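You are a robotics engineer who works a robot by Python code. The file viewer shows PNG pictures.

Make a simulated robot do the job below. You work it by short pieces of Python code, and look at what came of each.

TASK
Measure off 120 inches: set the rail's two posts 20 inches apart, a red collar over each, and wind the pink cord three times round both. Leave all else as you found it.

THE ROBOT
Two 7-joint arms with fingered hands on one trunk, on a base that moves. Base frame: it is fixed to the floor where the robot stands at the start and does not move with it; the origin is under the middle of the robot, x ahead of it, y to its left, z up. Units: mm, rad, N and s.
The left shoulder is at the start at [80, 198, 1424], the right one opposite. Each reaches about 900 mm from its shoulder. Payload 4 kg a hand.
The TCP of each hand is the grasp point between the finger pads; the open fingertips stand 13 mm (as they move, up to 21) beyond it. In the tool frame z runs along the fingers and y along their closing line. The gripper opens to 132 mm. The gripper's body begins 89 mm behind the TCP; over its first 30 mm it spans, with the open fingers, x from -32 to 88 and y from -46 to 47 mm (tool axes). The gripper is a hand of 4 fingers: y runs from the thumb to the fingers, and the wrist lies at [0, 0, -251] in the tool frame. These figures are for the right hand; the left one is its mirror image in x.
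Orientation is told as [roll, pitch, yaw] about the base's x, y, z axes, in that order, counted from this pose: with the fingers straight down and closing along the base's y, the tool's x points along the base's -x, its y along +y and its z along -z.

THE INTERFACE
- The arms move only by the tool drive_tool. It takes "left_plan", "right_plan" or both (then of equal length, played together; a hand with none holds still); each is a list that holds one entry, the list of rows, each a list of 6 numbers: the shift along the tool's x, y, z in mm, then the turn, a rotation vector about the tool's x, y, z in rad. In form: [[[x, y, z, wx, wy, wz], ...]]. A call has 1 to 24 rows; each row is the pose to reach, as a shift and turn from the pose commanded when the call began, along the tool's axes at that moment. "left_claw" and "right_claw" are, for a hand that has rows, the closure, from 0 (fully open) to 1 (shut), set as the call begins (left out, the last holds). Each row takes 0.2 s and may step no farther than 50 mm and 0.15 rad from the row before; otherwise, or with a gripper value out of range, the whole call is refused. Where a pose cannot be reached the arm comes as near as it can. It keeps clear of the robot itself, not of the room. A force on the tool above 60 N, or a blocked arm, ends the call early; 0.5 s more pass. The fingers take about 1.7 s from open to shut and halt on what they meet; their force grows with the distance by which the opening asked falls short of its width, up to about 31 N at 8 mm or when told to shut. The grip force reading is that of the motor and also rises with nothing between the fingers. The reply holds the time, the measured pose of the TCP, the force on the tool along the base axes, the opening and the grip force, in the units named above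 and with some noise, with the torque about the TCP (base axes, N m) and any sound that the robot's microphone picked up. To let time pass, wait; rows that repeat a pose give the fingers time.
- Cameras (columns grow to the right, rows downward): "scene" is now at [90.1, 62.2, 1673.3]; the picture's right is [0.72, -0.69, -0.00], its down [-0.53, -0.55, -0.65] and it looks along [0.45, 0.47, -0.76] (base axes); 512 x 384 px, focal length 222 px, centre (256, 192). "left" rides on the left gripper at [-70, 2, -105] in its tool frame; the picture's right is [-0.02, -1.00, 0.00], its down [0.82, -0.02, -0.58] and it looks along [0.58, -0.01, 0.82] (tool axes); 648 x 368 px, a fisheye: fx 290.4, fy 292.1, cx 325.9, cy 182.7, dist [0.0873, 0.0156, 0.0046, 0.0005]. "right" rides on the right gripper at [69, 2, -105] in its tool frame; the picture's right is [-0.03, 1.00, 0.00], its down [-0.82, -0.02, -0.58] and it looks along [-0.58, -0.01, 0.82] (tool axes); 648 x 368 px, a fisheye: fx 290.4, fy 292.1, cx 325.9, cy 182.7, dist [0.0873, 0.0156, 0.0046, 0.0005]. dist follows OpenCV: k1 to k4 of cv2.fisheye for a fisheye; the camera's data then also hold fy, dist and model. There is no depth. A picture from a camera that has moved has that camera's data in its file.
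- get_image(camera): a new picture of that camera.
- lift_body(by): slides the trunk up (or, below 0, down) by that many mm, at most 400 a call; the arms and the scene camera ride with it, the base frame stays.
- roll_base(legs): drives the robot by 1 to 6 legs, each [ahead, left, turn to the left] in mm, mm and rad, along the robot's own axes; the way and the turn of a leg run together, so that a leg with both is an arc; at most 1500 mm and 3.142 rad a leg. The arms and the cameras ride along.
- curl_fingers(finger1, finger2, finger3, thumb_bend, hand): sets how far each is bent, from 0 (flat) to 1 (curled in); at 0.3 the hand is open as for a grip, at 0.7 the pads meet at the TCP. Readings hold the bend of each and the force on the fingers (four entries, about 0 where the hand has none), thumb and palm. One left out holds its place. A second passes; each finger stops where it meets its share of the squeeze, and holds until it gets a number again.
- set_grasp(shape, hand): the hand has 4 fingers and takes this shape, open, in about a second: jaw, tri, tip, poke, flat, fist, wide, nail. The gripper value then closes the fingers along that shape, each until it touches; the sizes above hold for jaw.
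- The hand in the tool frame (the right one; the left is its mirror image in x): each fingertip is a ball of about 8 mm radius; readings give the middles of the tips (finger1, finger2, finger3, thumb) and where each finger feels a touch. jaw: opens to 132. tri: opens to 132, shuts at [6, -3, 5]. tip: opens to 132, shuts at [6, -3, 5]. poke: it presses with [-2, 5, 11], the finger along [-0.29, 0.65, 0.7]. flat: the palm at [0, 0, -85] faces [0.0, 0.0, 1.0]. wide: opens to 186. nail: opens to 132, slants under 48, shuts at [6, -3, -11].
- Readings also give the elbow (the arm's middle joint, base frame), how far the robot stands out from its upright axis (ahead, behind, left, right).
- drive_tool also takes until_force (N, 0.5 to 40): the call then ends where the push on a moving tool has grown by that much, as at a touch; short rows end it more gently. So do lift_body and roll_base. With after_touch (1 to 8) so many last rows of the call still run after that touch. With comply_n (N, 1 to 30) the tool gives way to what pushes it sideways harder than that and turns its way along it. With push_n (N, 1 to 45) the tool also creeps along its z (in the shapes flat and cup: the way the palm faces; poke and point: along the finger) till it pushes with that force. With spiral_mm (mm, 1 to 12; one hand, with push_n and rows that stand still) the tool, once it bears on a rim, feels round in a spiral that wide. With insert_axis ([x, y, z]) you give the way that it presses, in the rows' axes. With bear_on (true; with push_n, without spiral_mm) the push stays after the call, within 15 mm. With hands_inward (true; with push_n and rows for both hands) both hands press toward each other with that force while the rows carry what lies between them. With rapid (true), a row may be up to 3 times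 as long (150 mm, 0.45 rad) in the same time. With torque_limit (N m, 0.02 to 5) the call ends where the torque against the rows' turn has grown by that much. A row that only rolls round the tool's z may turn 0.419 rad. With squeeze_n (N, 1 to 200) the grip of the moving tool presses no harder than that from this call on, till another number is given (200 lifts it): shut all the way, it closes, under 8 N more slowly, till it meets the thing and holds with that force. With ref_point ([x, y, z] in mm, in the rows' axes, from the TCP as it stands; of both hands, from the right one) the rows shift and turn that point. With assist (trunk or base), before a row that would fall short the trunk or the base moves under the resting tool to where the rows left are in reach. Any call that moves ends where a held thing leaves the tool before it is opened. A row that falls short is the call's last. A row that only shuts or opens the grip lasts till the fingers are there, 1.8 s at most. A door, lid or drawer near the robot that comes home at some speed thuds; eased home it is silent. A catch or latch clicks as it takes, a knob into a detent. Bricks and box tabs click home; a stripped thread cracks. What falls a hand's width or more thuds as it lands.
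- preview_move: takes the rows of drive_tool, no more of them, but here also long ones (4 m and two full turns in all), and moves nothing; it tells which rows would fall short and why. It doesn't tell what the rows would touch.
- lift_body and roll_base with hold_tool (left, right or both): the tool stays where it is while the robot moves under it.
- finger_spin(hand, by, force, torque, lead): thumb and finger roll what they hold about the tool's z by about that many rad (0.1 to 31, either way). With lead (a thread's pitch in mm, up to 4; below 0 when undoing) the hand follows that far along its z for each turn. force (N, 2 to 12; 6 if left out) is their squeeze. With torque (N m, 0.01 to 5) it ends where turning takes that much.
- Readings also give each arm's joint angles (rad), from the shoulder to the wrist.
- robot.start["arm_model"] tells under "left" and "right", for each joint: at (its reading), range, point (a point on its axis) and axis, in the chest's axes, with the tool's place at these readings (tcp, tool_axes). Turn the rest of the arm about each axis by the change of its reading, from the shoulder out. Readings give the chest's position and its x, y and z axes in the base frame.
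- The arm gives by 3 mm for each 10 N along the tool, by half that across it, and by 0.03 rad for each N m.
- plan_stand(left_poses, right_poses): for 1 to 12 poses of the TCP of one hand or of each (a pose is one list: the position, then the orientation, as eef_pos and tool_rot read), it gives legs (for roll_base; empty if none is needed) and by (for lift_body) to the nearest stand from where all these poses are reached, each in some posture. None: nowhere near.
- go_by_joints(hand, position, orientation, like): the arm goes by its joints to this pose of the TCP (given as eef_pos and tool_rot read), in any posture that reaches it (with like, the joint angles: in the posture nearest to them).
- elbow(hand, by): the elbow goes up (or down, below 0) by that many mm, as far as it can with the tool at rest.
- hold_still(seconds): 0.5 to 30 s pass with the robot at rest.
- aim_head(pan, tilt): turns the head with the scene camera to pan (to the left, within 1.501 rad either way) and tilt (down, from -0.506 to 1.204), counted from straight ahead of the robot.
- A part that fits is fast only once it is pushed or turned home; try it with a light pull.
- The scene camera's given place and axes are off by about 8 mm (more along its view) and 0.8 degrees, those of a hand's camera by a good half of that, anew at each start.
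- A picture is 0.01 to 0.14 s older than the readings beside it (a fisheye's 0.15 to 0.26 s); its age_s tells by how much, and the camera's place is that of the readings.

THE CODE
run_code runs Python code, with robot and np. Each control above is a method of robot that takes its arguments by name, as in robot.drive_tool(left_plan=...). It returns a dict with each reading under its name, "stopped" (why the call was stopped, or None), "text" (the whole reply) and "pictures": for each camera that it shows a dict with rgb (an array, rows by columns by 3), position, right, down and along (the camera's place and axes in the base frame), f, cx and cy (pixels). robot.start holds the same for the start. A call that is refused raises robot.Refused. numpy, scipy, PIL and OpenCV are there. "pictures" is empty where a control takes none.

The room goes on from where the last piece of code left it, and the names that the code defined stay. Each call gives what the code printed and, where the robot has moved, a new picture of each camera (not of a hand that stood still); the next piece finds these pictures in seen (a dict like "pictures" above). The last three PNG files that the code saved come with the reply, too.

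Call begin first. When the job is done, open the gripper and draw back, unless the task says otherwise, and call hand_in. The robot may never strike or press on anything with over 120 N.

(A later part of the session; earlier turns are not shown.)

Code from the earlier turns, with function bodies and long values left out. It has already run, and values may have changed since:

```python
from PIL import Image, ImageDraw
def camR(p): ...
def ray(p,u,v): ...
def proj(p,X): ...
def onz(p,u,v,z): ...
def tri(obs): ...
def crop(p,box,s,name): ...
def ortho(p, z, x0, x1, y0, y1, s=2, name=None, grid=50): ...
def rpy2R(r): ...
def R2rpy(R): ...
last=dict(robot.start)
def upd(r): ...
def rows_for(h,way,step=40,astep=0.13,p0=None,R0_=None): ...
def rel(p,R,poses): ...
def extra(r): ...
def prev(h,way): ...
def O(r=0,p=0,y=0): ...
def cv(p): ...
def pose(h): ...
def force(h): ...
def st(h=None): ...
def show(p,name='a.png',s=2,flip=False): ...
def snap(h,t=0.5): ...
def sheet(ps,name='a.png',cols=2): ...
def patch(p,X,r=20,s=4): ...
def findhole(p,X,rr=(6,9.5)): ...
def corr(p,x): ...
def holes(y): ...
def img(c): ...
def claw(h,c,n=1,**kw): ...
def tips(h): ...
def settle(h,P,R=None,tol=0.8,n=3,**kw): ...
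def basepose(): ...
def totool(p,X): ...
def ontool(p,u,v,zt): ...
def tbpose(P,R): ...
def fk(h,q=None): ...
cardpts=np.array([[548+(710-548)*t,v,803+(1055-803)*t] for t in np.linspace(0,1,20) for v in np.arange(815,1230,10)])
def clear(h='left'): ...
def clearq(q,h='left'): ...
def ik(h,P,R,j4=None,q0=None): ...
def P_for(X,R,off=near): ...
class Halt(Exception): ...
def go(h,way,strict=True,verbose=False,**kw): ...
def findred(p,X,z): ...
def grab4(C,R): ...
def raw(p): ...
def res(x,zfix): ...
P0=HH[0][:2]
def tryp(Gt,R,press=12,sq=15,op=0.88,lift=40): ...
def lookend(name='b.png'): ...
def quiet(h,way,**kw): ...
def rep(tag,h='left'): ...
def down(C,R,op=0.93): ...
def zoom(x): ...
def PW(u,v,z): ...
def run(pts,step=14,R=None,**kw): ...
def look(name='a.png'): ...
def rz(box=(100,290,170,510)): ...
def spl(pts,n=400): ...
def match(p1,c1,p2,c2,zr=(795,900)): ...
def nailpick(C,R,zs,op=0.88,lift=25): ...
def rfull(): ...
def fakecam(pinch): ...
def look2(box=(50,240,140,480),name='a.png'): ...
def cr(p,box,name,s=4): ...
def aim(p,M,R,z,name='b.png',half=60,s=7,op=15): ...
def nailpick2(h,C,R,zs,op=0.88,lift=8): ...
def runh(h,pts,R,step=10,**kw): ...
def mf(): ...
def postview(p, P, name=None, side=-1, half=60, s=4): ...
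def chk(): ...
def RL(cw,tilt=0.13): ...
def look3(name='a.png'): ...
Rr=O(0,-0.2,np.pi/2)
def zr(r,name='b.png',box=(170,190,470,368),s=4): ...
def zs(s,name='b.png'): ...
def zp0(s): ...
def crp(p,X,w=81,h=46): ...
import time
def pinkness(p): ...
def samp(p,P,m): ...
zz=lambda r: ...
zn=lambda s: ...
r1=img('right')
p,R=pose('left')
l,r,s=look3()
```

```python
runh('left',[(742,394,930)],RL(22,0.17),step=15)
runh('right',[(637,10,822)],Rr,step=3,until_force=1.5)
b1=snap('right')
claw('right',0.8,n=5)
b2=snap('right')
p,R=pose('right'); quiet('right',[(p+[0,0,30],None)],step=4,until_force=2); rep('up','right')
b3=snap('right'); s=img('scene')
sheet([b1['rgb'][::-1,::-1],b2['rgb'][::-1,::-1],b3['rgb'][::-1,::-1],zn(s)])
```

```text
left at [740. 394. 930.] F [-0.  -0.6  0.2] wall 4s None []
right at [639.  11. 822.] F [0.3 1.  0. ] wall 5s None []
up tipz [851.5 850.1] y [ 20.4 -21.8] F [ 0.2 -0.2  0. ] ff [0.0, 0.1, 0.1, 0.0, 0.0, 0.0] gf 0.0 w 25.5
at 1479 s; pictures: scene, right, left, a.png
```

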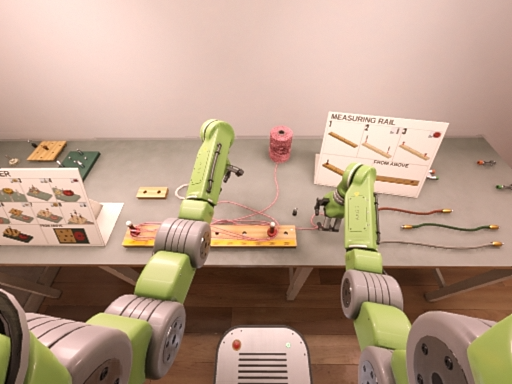

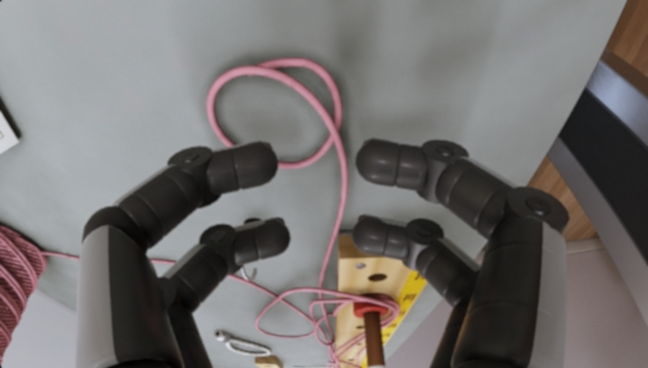

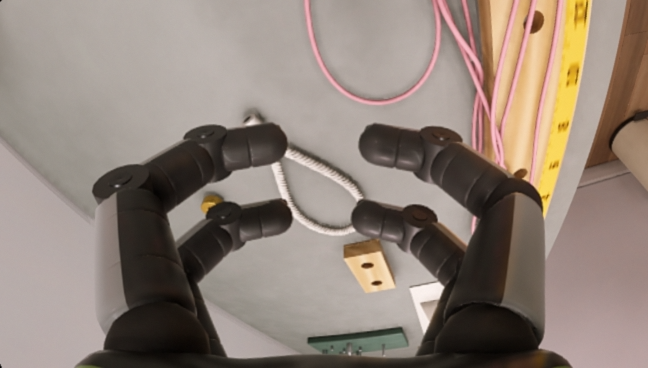

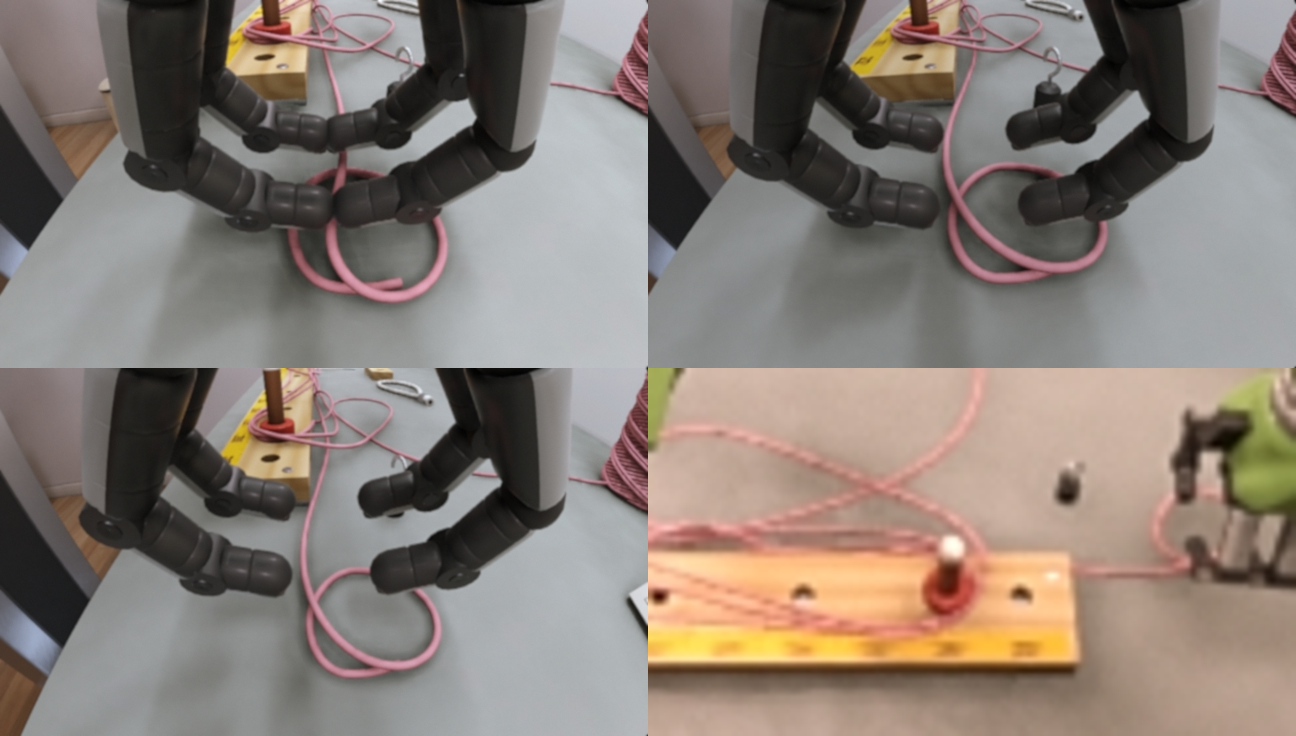

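```python
runh('right',[(620,-10,960)],Rr,step=20)
claw('left',0.2,n=2)
runh('left',[(700,420,985)],RL(80,0.0),step=25)
runh('left',[(590,600,985)],RL(90,0.0),step=25)
a1=snap('left')
runh('left',[(590,330,985)],RL(90,0.0),step=25)
a2=snap('left')
ortho(a1,826,520,700,440,790,s=4,name='b.png',grid=20)
ortho(a2,826,520,700,140,490,s=4,name='c.png',grid=20)
Image.fromarray(np.vstack([np.array(Image.open('b.png')),np.array(Image.open('c.png'))])).save('b.png')
sheet([a1,a2],name='c.png')
```

```text
right at [620.  -7. 962.] F [-0.3  0.3  0.2] wall 1s None []
left at [698. 421. 970.] F [ 0.3 -0.4 -0.2] wall 2s None []
left at [594. 597. 970.] F [ 0.8 -0.2  0.1] wall 2s None []
left at [588. 331. 965.] F [0.6 0.6 0.6] wall 2s None []
at 1491 s; pictures: scene, right, left, b.png, c.png
```

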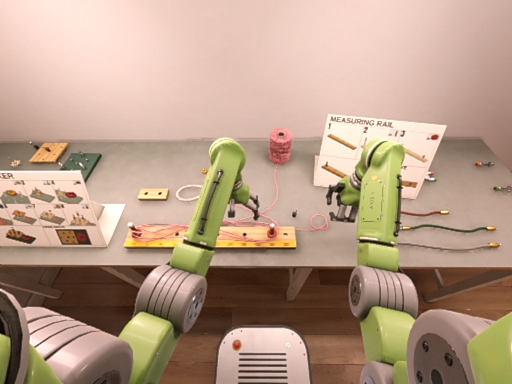

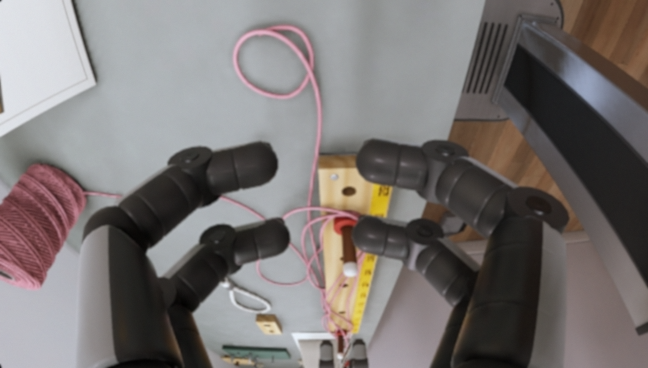

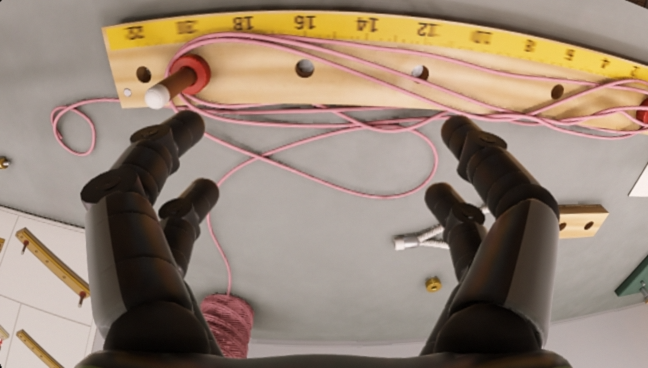

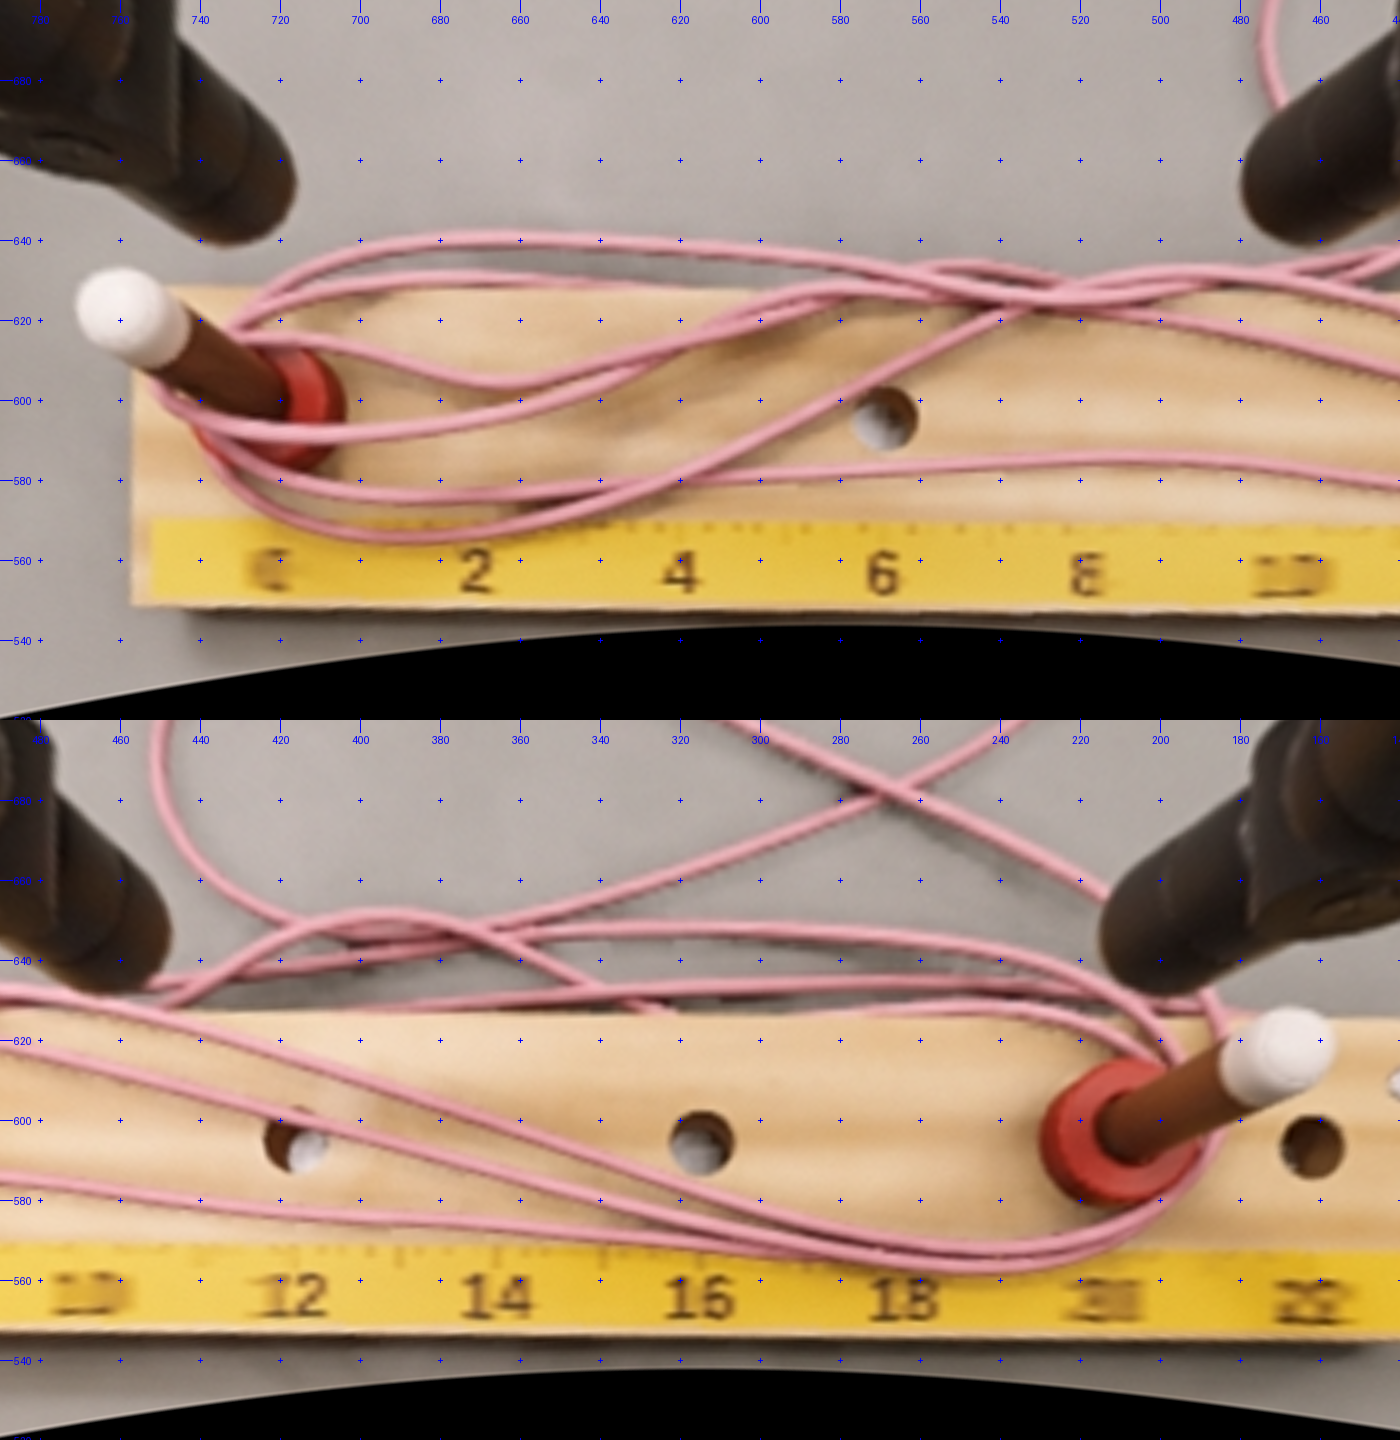

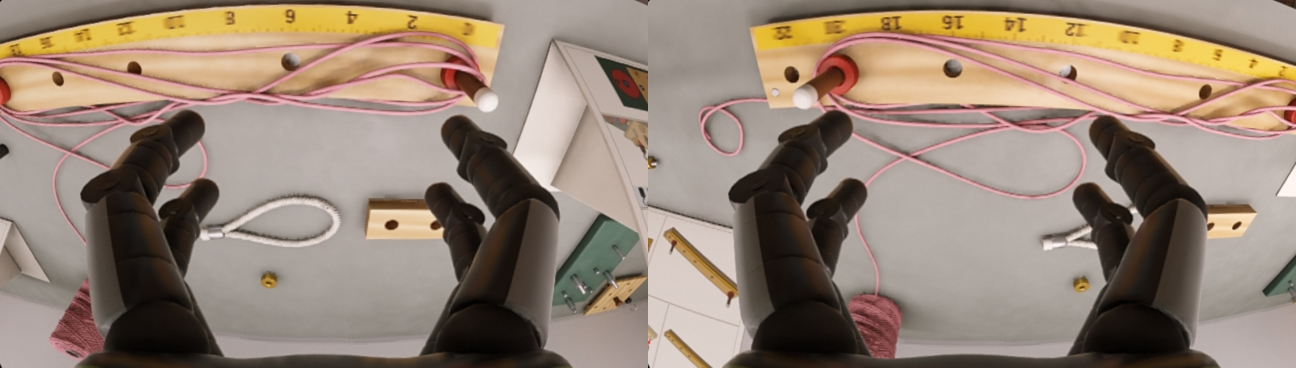

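```python
print(last['right_joint angles'], last['right_elbow'])
s=img('scene')
Image.fromarray(s['rgb'][105:205,305:455]).resize((1350,900),Image.BICUBIC).save('b.png')
print(cardpts.min(0),cardpts.max(0))
```

```text
[0.218, -0.225, 1.243, 0.939, 2.262, 2.632, -1.218] [318.6, 84.5, 1120.8]
[548. 815. 803.] [ 710. 1225. 1055.]
at 1491 s; pictures: b.png
```

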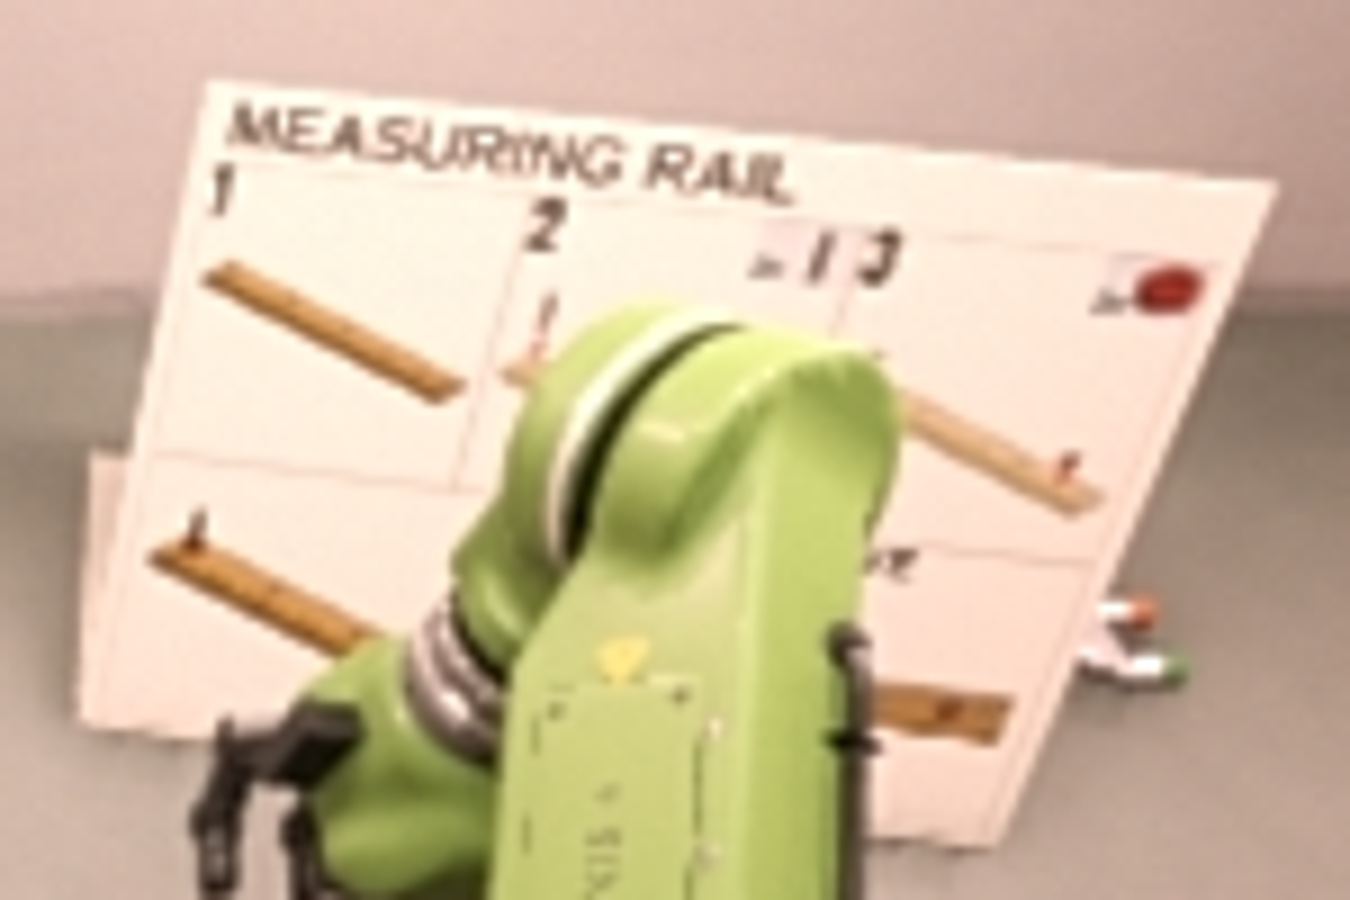

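```python
runh('left',[(620,400,985)],RL(30,0.0),step=25)
for sh in ['flat','poke']:
    r=upd(robot.set_grasp(shape=sh,hand='left')); upd(robot.hold_still(seconds=0.5))
    print(sh,last['left_fingertips'],last['left_bend'])
    if sh=='flat': f1=snap('left')
    else: f2=snap('left')
s=img('scene')
sheet([f1,f2,np.array(Image.fromarray(s['rgb'][150:260,130:324]).resize((648,368),Image.BICUBIC))])
```

```text
left at [620. 403. 970.] F [ 1.1 -0.5  0. ] wall 3s None []
flat [[-18.0, 33.9, 15.4], [17.2, 9.6, 14.7], [18.4, -9.4, 14.5], [-17.8, 23.6, 2.4]] [0.51, 0.64, 0.64, 0.75]
poke [[-18.3, 11.5, -33.1], [17.6, 10.7, -33.2], [17.9, -11.4, -33.3], [0.4, -0.3, 6.3]] [0.81, 0.8, 0.8, 0.31]
at 1498 s; pictures: scene, left, a.png
```

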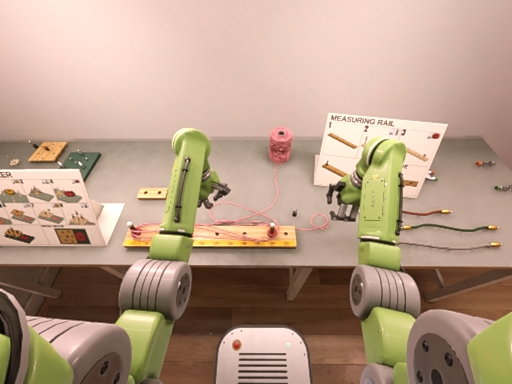

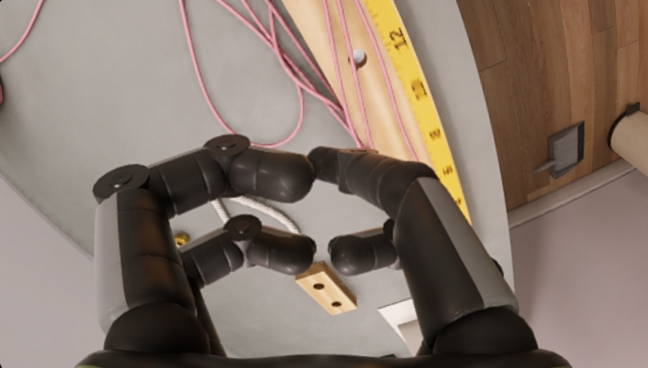

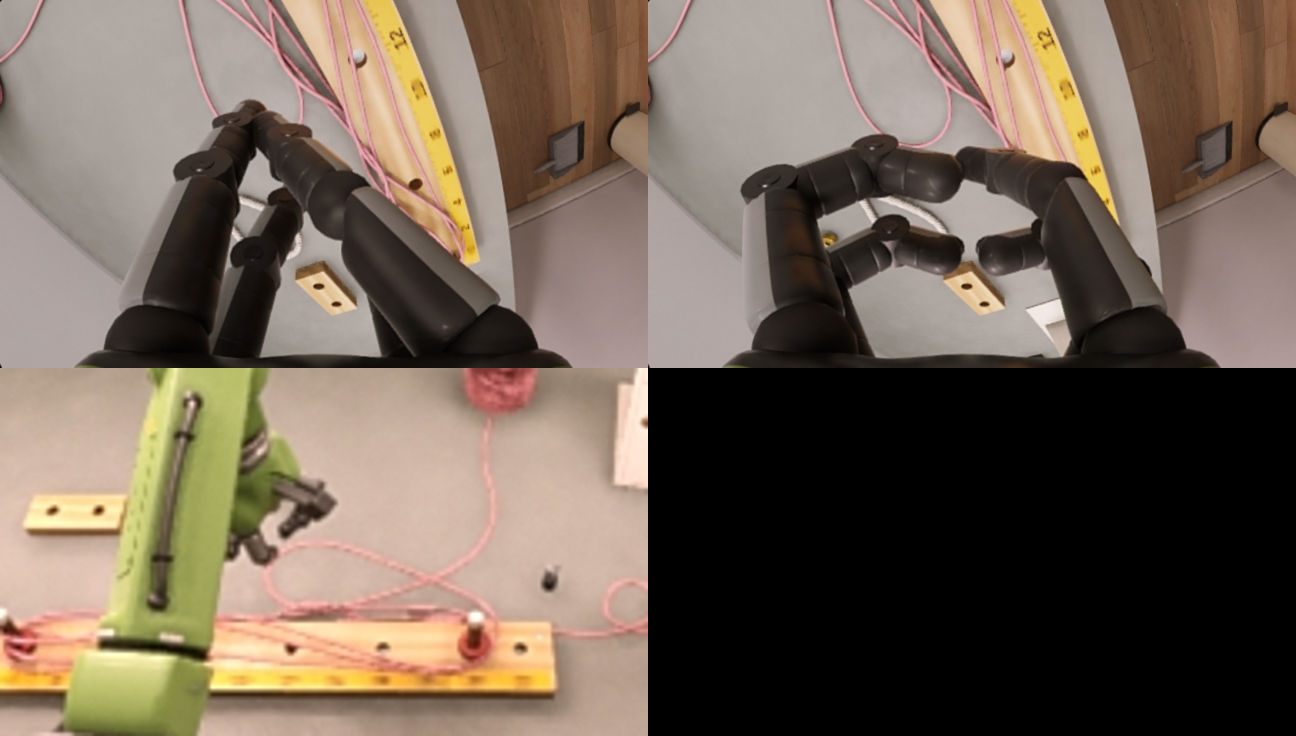

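```python
upd(robot.set_grasp(shape='jaw',hand='left'))
upd(robot.curl_fingers(finger1=0.85,finger2=0.85,finger3=0.85,thumb_bend=0.3,hand='left'))
upd(robot.hold_still(seconds=1.0))
print(last['left_fingertips'],last['left_bend'])
th=np.array(last['left_fingertips'][3])
Rt=RL(0,0.05)
def runt(pts,R=None,step=5,**kw):
    R=Rt if R is None else R
    t=time.time()
    r=quiet('left',[(P_for(x,R,th),R) for x in pts],step=step,astep=0.08,**kw)
    print('thumb at',tips('left')[3].round(1),'F',force('left').round(1),'ff',last['left_finger forces'],'wall %.0fs'%(time.time()-t),r['stopped'],[l for l in extra(r) if 'reach' in l])
    return r
runt([(618,378,930)],step=20)
runt([(618,378,865)],step=12,until_force=2)
a=snap('left'); print(tips('left').round())
ortho(a,828,540,680,330,620,s=4.5,name='b.png',grid=20)
```

```text
[[-17.8, -9.0, -7.5], [17.2, 6.0, 2.9], [17.3, -3.9, 3.5], [-19.2, -78.1, 4.7]] [0.8, 0.71, 0.72, 0.3]
thumb at [618.  378.6 928.4] F [ 0.2 -0.5  1. ] ff [0.0, 0.0, 0.0, 0.1, 0.0, 0.0] wall 2s None []
thumb at [618.8 375.2 866.5] F [ 0.2  1.  -0.2] ff [0.1, 0.0, 0.1, 0.0, 0.1, 0.0] wall 2s None []
[[683. 376. 888.]
 [702. 413. 871.]
 [693. 412. 870.]
 [619. 375. 867.]]
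at 1507 s; pictures: scene, left, b.png
```

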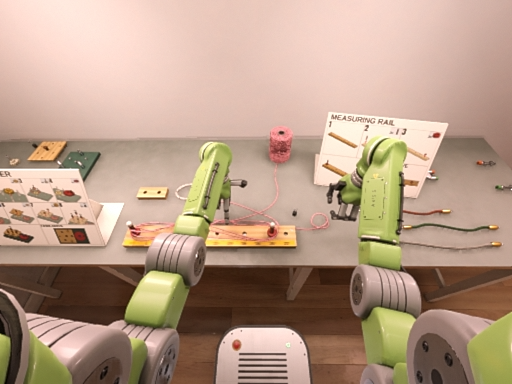

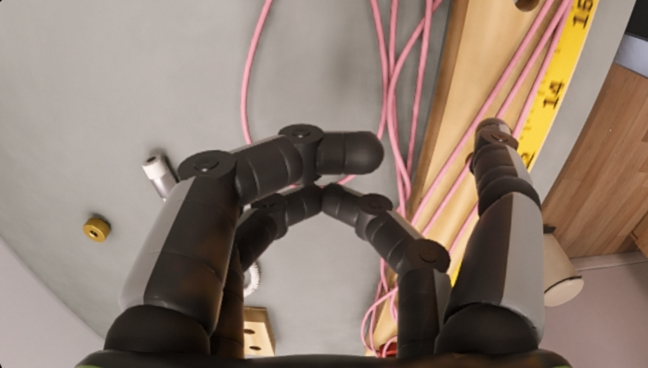

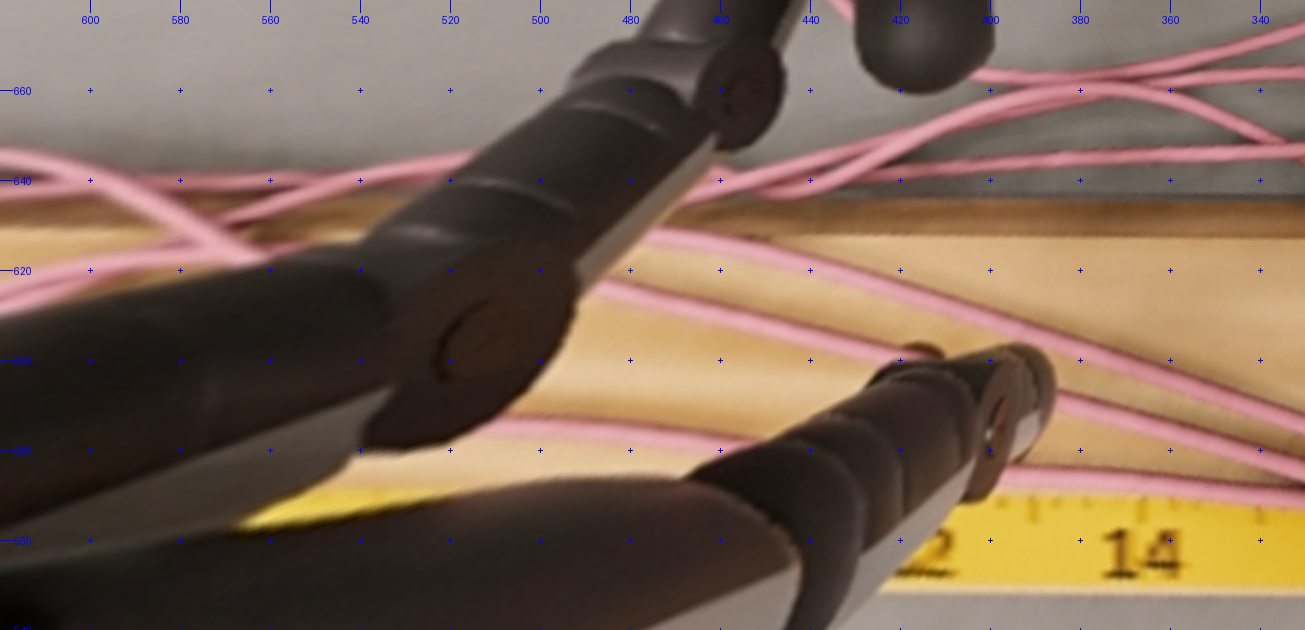

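```python
runt([(618,378,890)],step=12)
upd(robot.curl_fingers(finger2=0.5,hand='left'))
upd(robot.curl_fingers(finger1=0.95,finger3=0.92,hand='left')); upd(robot.hold_still(seconds=0.7))
print(last['left_fingertips'],last['left_bend'])
upd(robot.curl_fingers(finger2=0.9,hand='left')); upd(robot.hold_still(seconds=0.7))
print(last['left_fingertips'],last['left_bend'],last['left_finger forces'])
a=snap('left'); sheet([a])
```

```text
thumb at [619.3 378.2 889.6] F [0.4 0.3 0. ] ff [0.0, 0.0, 0.0, 0.0, 0.1, 0.0] wall 1s None []
[[-18.3, -20.6, -35.1], [18.1, 41.7, 5.0], [17.6, 19.9, -30.3], [-19.7, -74.4, 5.4]] [0.95, 0.5, 0.92, 0.21]
[[-18.3, -20.6, -35.1], [18.2, 1.5, -9.1], [18.2, 17.3, -31.1], [-19.7, -74.4, 5.4]] [0.95, 0.77, 0.92, 0.26] [0.0, 0.0, 0.0, 0.0, 0.0, 0.0]
at 1513 s; pictures: scene, left, a.png
```

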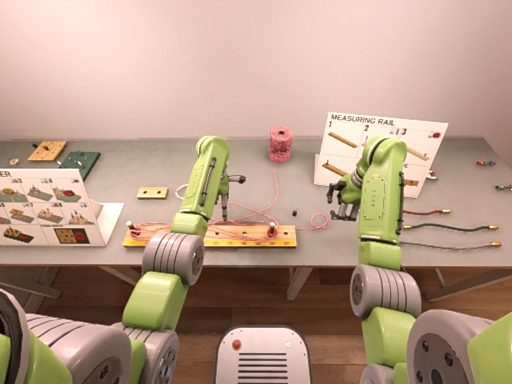

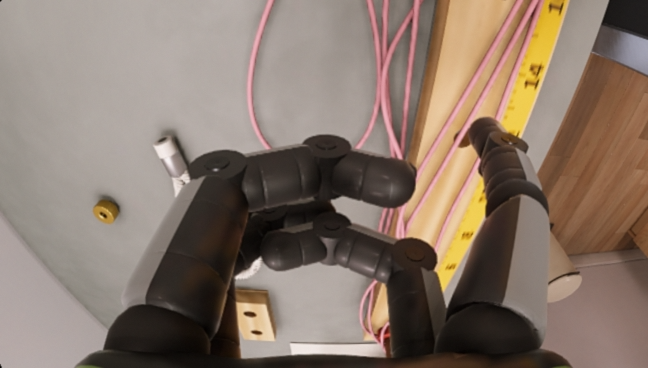

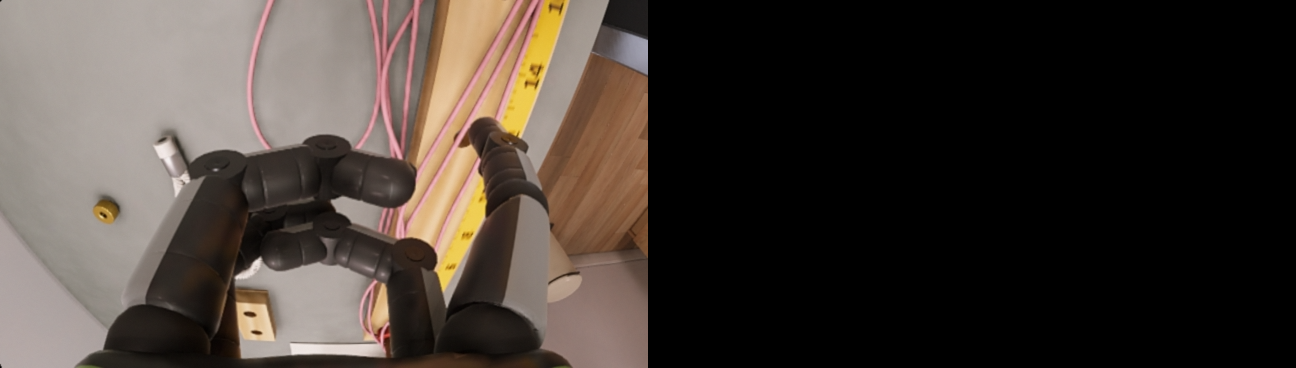

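```python
th=np.array(last['left_fingertips'][3]); Rt=RL(0,0.12)
runt([(619,376,846)],step=8,until_force=2)
a0=snap('left')
runt([(619,376,829)],step=1.2,until_force=1.5)
zt=tips('left')[3][2]; print(mf())
a=snap('left'); sheet([a0,a]); print(tips('left').round(1))
```

```text
thumb at [618.9 376.8 845. ] F [-0.5 -0.7  0.3] ff [0.1, 0.0, 0.0, 0.1, 0.0, 0.0] wall 2s None []
thumb at [620.2 377.6 832.3] F [-1.  -1.   1.6] ff [0.0, 0.0, 0.1, 0.0, 2.3, 0.0] wall 6s stopped in row 14 (left hand): the force on the tool changed by as much as was asked; the commanded pose now lies on the row's line, as far along as the tool got []
(array([-0.26, -0.87,  2.1 ]), array([-0.16,  1.35, -0.4 ]), [-0.19, -0.71, 2.81], [-0.01, -0.4, -0.17])
[[671.5 372.1 872.6]
 [693.4 411.  851.4]
 [709.5 408.7 872.9]
 [620.6 377.9 832.1]]
at 1521 s; pictures: scene, left, a.png
```

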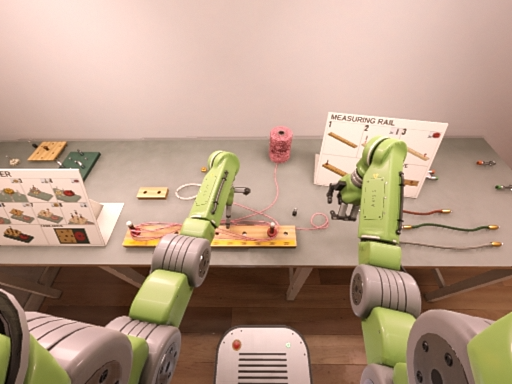

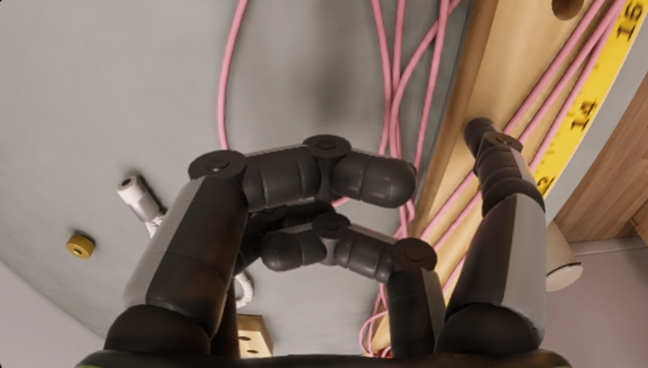

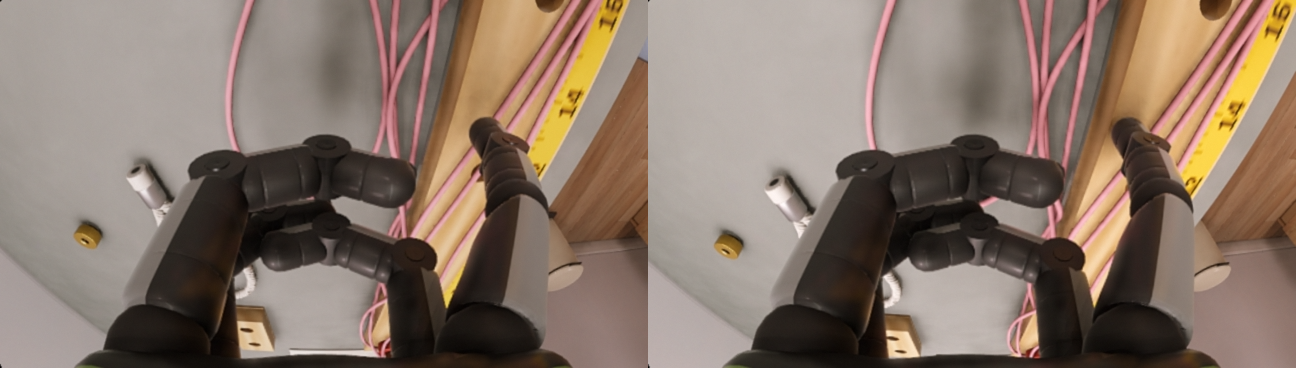

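```python
zc=833.8
runt([(619,377,zc+0.5)],step=2)
runt([(586,382,zc)],step=3,until_force=1.8)
a0=snap('left')
runt([(584,440,zc)],step=4,until_force=1.8)
a1=snap('left'); r=img('right')
sheet([a0,a1,np.array(Image.fromarray(r['rgb'][250:368,250:458][::-1,::-1]).resize((648,368),Image.BICUBIC)),zp0(img('scene'))])
```

```text
thumb at [622.3 378.4 833.7] F [0.4 0.7 1.1] ff [0.1, 0.0, 0.0, 0.0, 1.0, 0.0] wall 1s None []
thumb at [624.4 379.7 832.7] F [-0.1  0.3  1.5] ff [0.0, 0.1, 0.1, 0.0, 2.3, 0.1] wall 1s stopped in row 2 (left hand): the force on the tool changed by as much as was asked; the commanded pose now lies on the row's line, as far along as the tool got []
thumb at [621.6 383.  834.5] F [ 0.8 -0.4  1.9] ff [0.0, 0.1, 0.1, 0.0, 2.0, 0.0] wall 2s stopped in row 3 (left hand): the force on the tool changed by as much as was asked; the commanded pose now lies on the row's line, as far along as the tool got []
at 1525 s; pictures: scene, left, a.png
```

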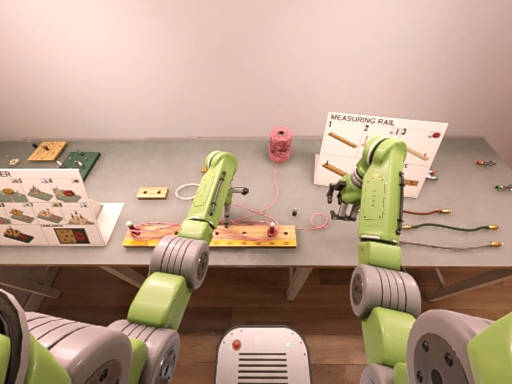

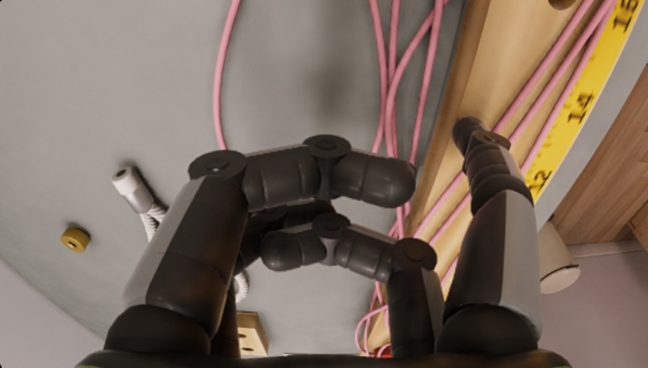

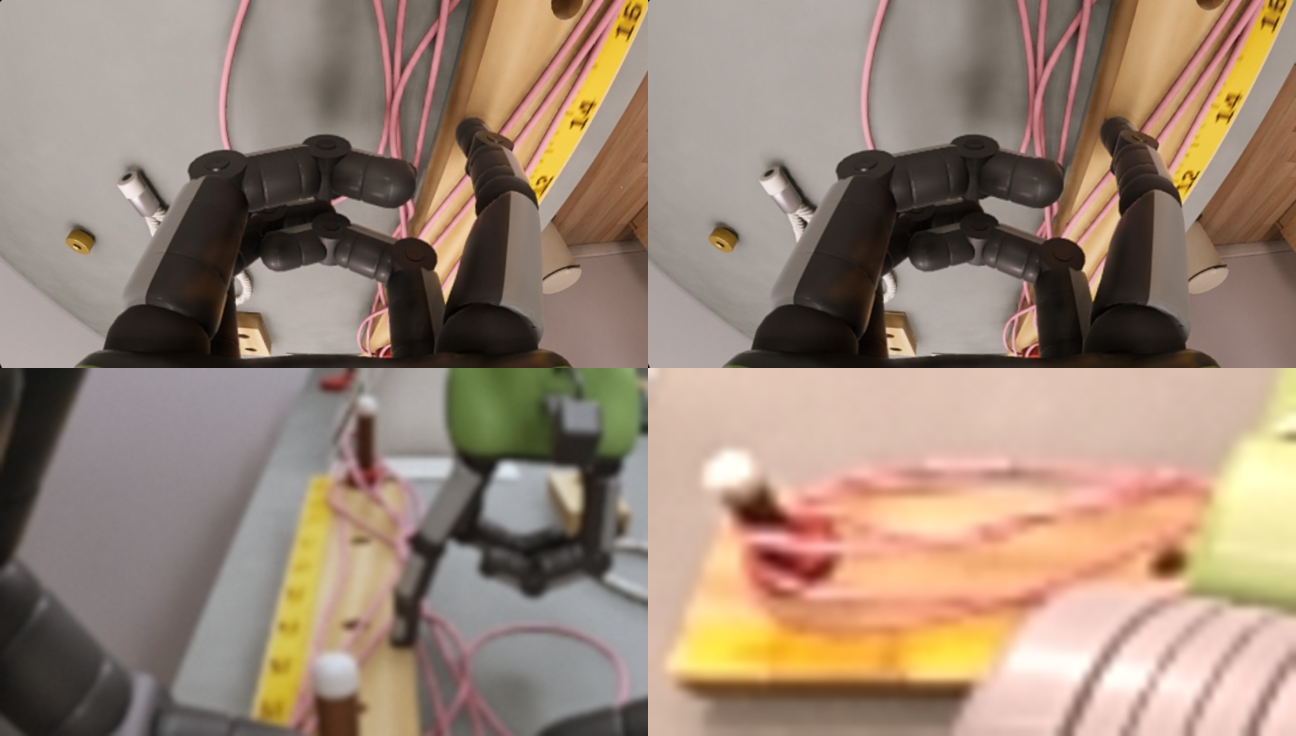

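```python
p,R=pose('left'); quiet('left',[(p+[0,0,6],None)],step=2); upd(robot.hold_still(seconds=1.0))
print(last['left_fingertips'][3], tips('left')[3].round(1), last['left_finger forces'])
th=np.array(last['left_fingertips'][3])
zc=835.3
runt([(618,380,zc)],step=2,until_force=1.8)
print(mf())
```

```text
[-16.3, -64.6, 8.9] [625.2 385.4 835.4] [0.0, 0.0, 0.0, 0.1, 0.1, 0.0]
thumb at [618.4 378.8 836. ] F [-0.8 -0.5  0.4] ff [0.1, 0.1, 0.1, 0.0, 0.0, 0.1] wall 1s None []
(array([0.21, 0.57, 0.  ]), array([ 0.6,  0.5, -0.2]), [0.11, -0.07, -0.14], [0.49, -0.01, -0.03])
at 1529 s; pictures: scene, left
```

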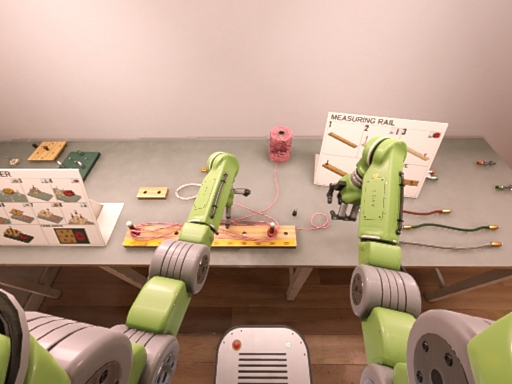

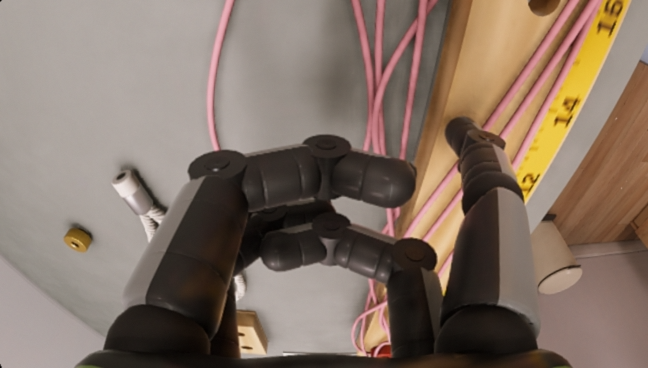

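```python
print(last['left_fingertips'][3],last['left_bend'])
th=np.array(last['left_fingertips'][3]); zc=834.6
zo=lambda r: np.array(Image.fromarray(r['rgb'][250:368,250:458][::-1,::-1]).resize((648,368),Image.BICUBIC))
r_=runt([(586,382,zc)],step=3,until_force=1.8)
a0=snap('left'); r0=img('right')
if not r_['stopped']: runt([(584,440,zc)],step=4,until_force=1.8)
a1=snap('left'); r=img('right')
sheet([a0,a1,zo(r0),zo(r)]); print(last['left_fingertips'][3])
```

```text
[-16.3, -64.6, 8.9] [0.95, 0.77, 0.92, 0.19]
thumb at [592.6 380.4 834. ] F [ 0.4 -0.2 -0.1] ff [0.0, 0.0, 0.1, 0.0, 0.1, 0.0] wall 8s stopped in row 10 (left hand): the force on the tool changed by as much as was asked; the commanded pose now lies on the row's line, as far along as the tool got []
[-16.3, -64.6, 8.9]
at 1532 s; pictures: scene, left, a.png
```

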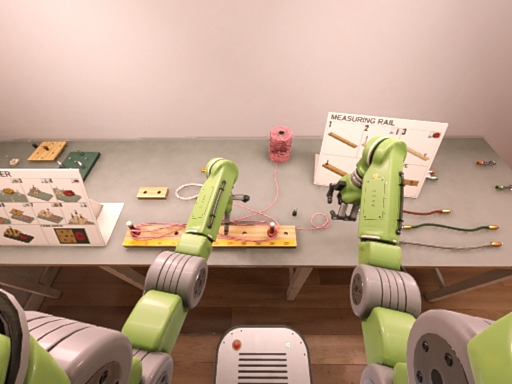

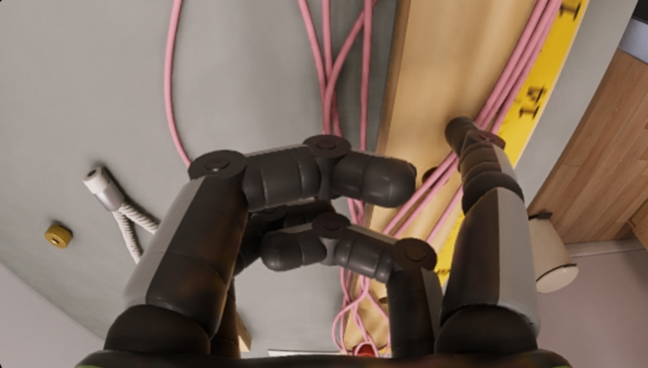

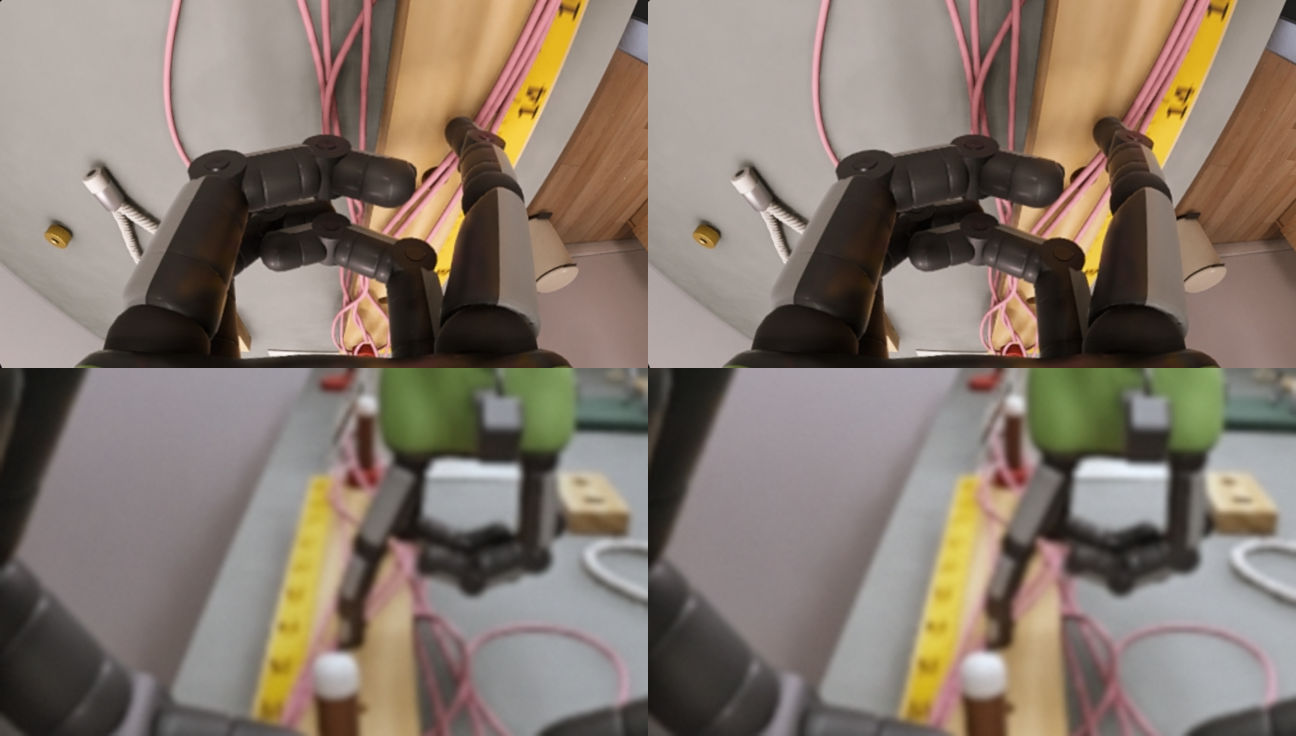

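```python
r_=runt([(586,395,zc),(585,450,zc)],step=4,until_force=2.5)
a0=snap('left'); r0=img('right')
if not r_['stopped']: runt([(586,490,zc)],step=4,until_force=2.5)
a1=snap('left'); r=img('right')
sheet([a0,a1,zo(r0),zo(r)]); print(last['left_fingertips'][3])
```

```text
thumb at [597.8 428.  833.9] F [-1.4  0.8  2.4] ff [0.0, 0.1, 0.2, 0.1, 2.4, 0.0] wall 13s stopped in row 14 (left hand): the force on the tool changed by as much as was asked; the commanded pose now lies on the row's line, as far along as the tool got []
[-12.7, -54.8, 12.3]
at 1537 s; pictures: scene, left, a.png
```

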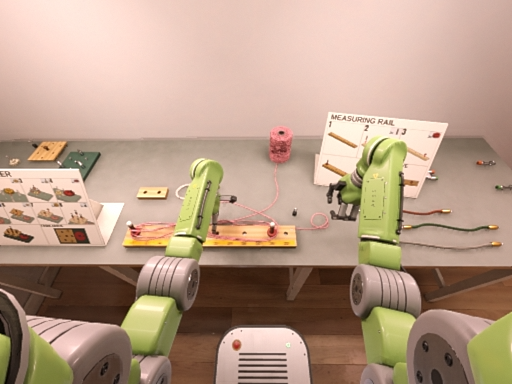

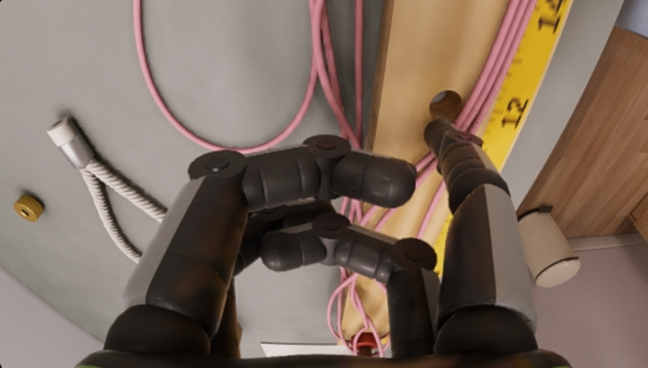

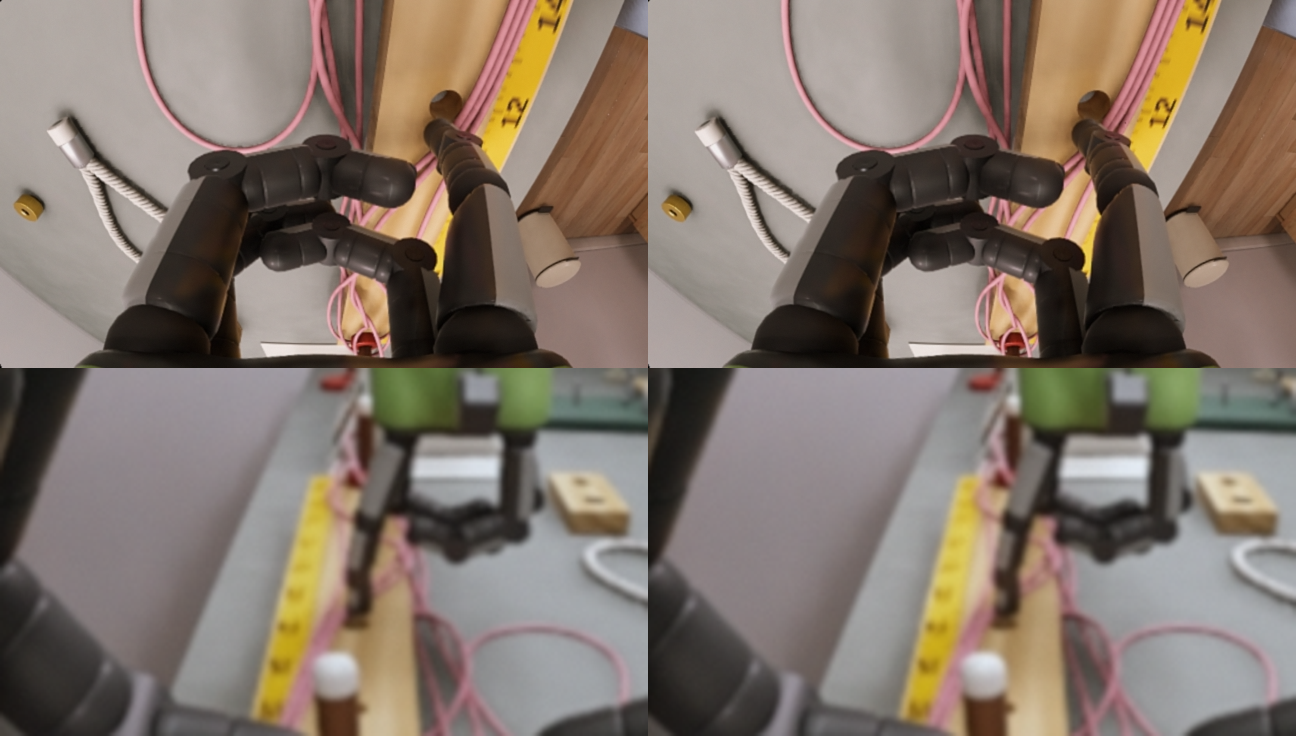

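```python
p,R=pose('left'); quiet('left',[(p+[3,0,8],None),(p+[10,-10,50],None)],step=5)
upd(robot.set_grasp(shape='jaw',hand='left')); claw('left',0.0,n=3)
print(last['left_fingertips'])
th=np.array(last['left_fingertips'][3]); Rt=RL(0,0.25)
runt([(604,425,870)],step=10,until_force=2.5)
a=snap('left'); print(tips('left').round())
ortho(a,828,540,680,380,670,s=4.5,name='b.png',grid=20)
```

```text
[[-17.9, 73.8, 4.8], [17.2, 73.4, 6.4], [17.8, -73.9, 4.3], [-18.8, -74.0, 4.2]]
thumb at [602.9 425.3 872.1] F [ 0.3 -1.2  0.5] ff [0.1, 0.0, 0.1, 0.0, 0.1, 0.0] wall 1s None []
[[750. 426. 871.]
 [750. 460. 878.]
 [603. 461. 881.]
 [603. 425. 872.]]
at 1543 s; pictures: scene, left, b.png
```

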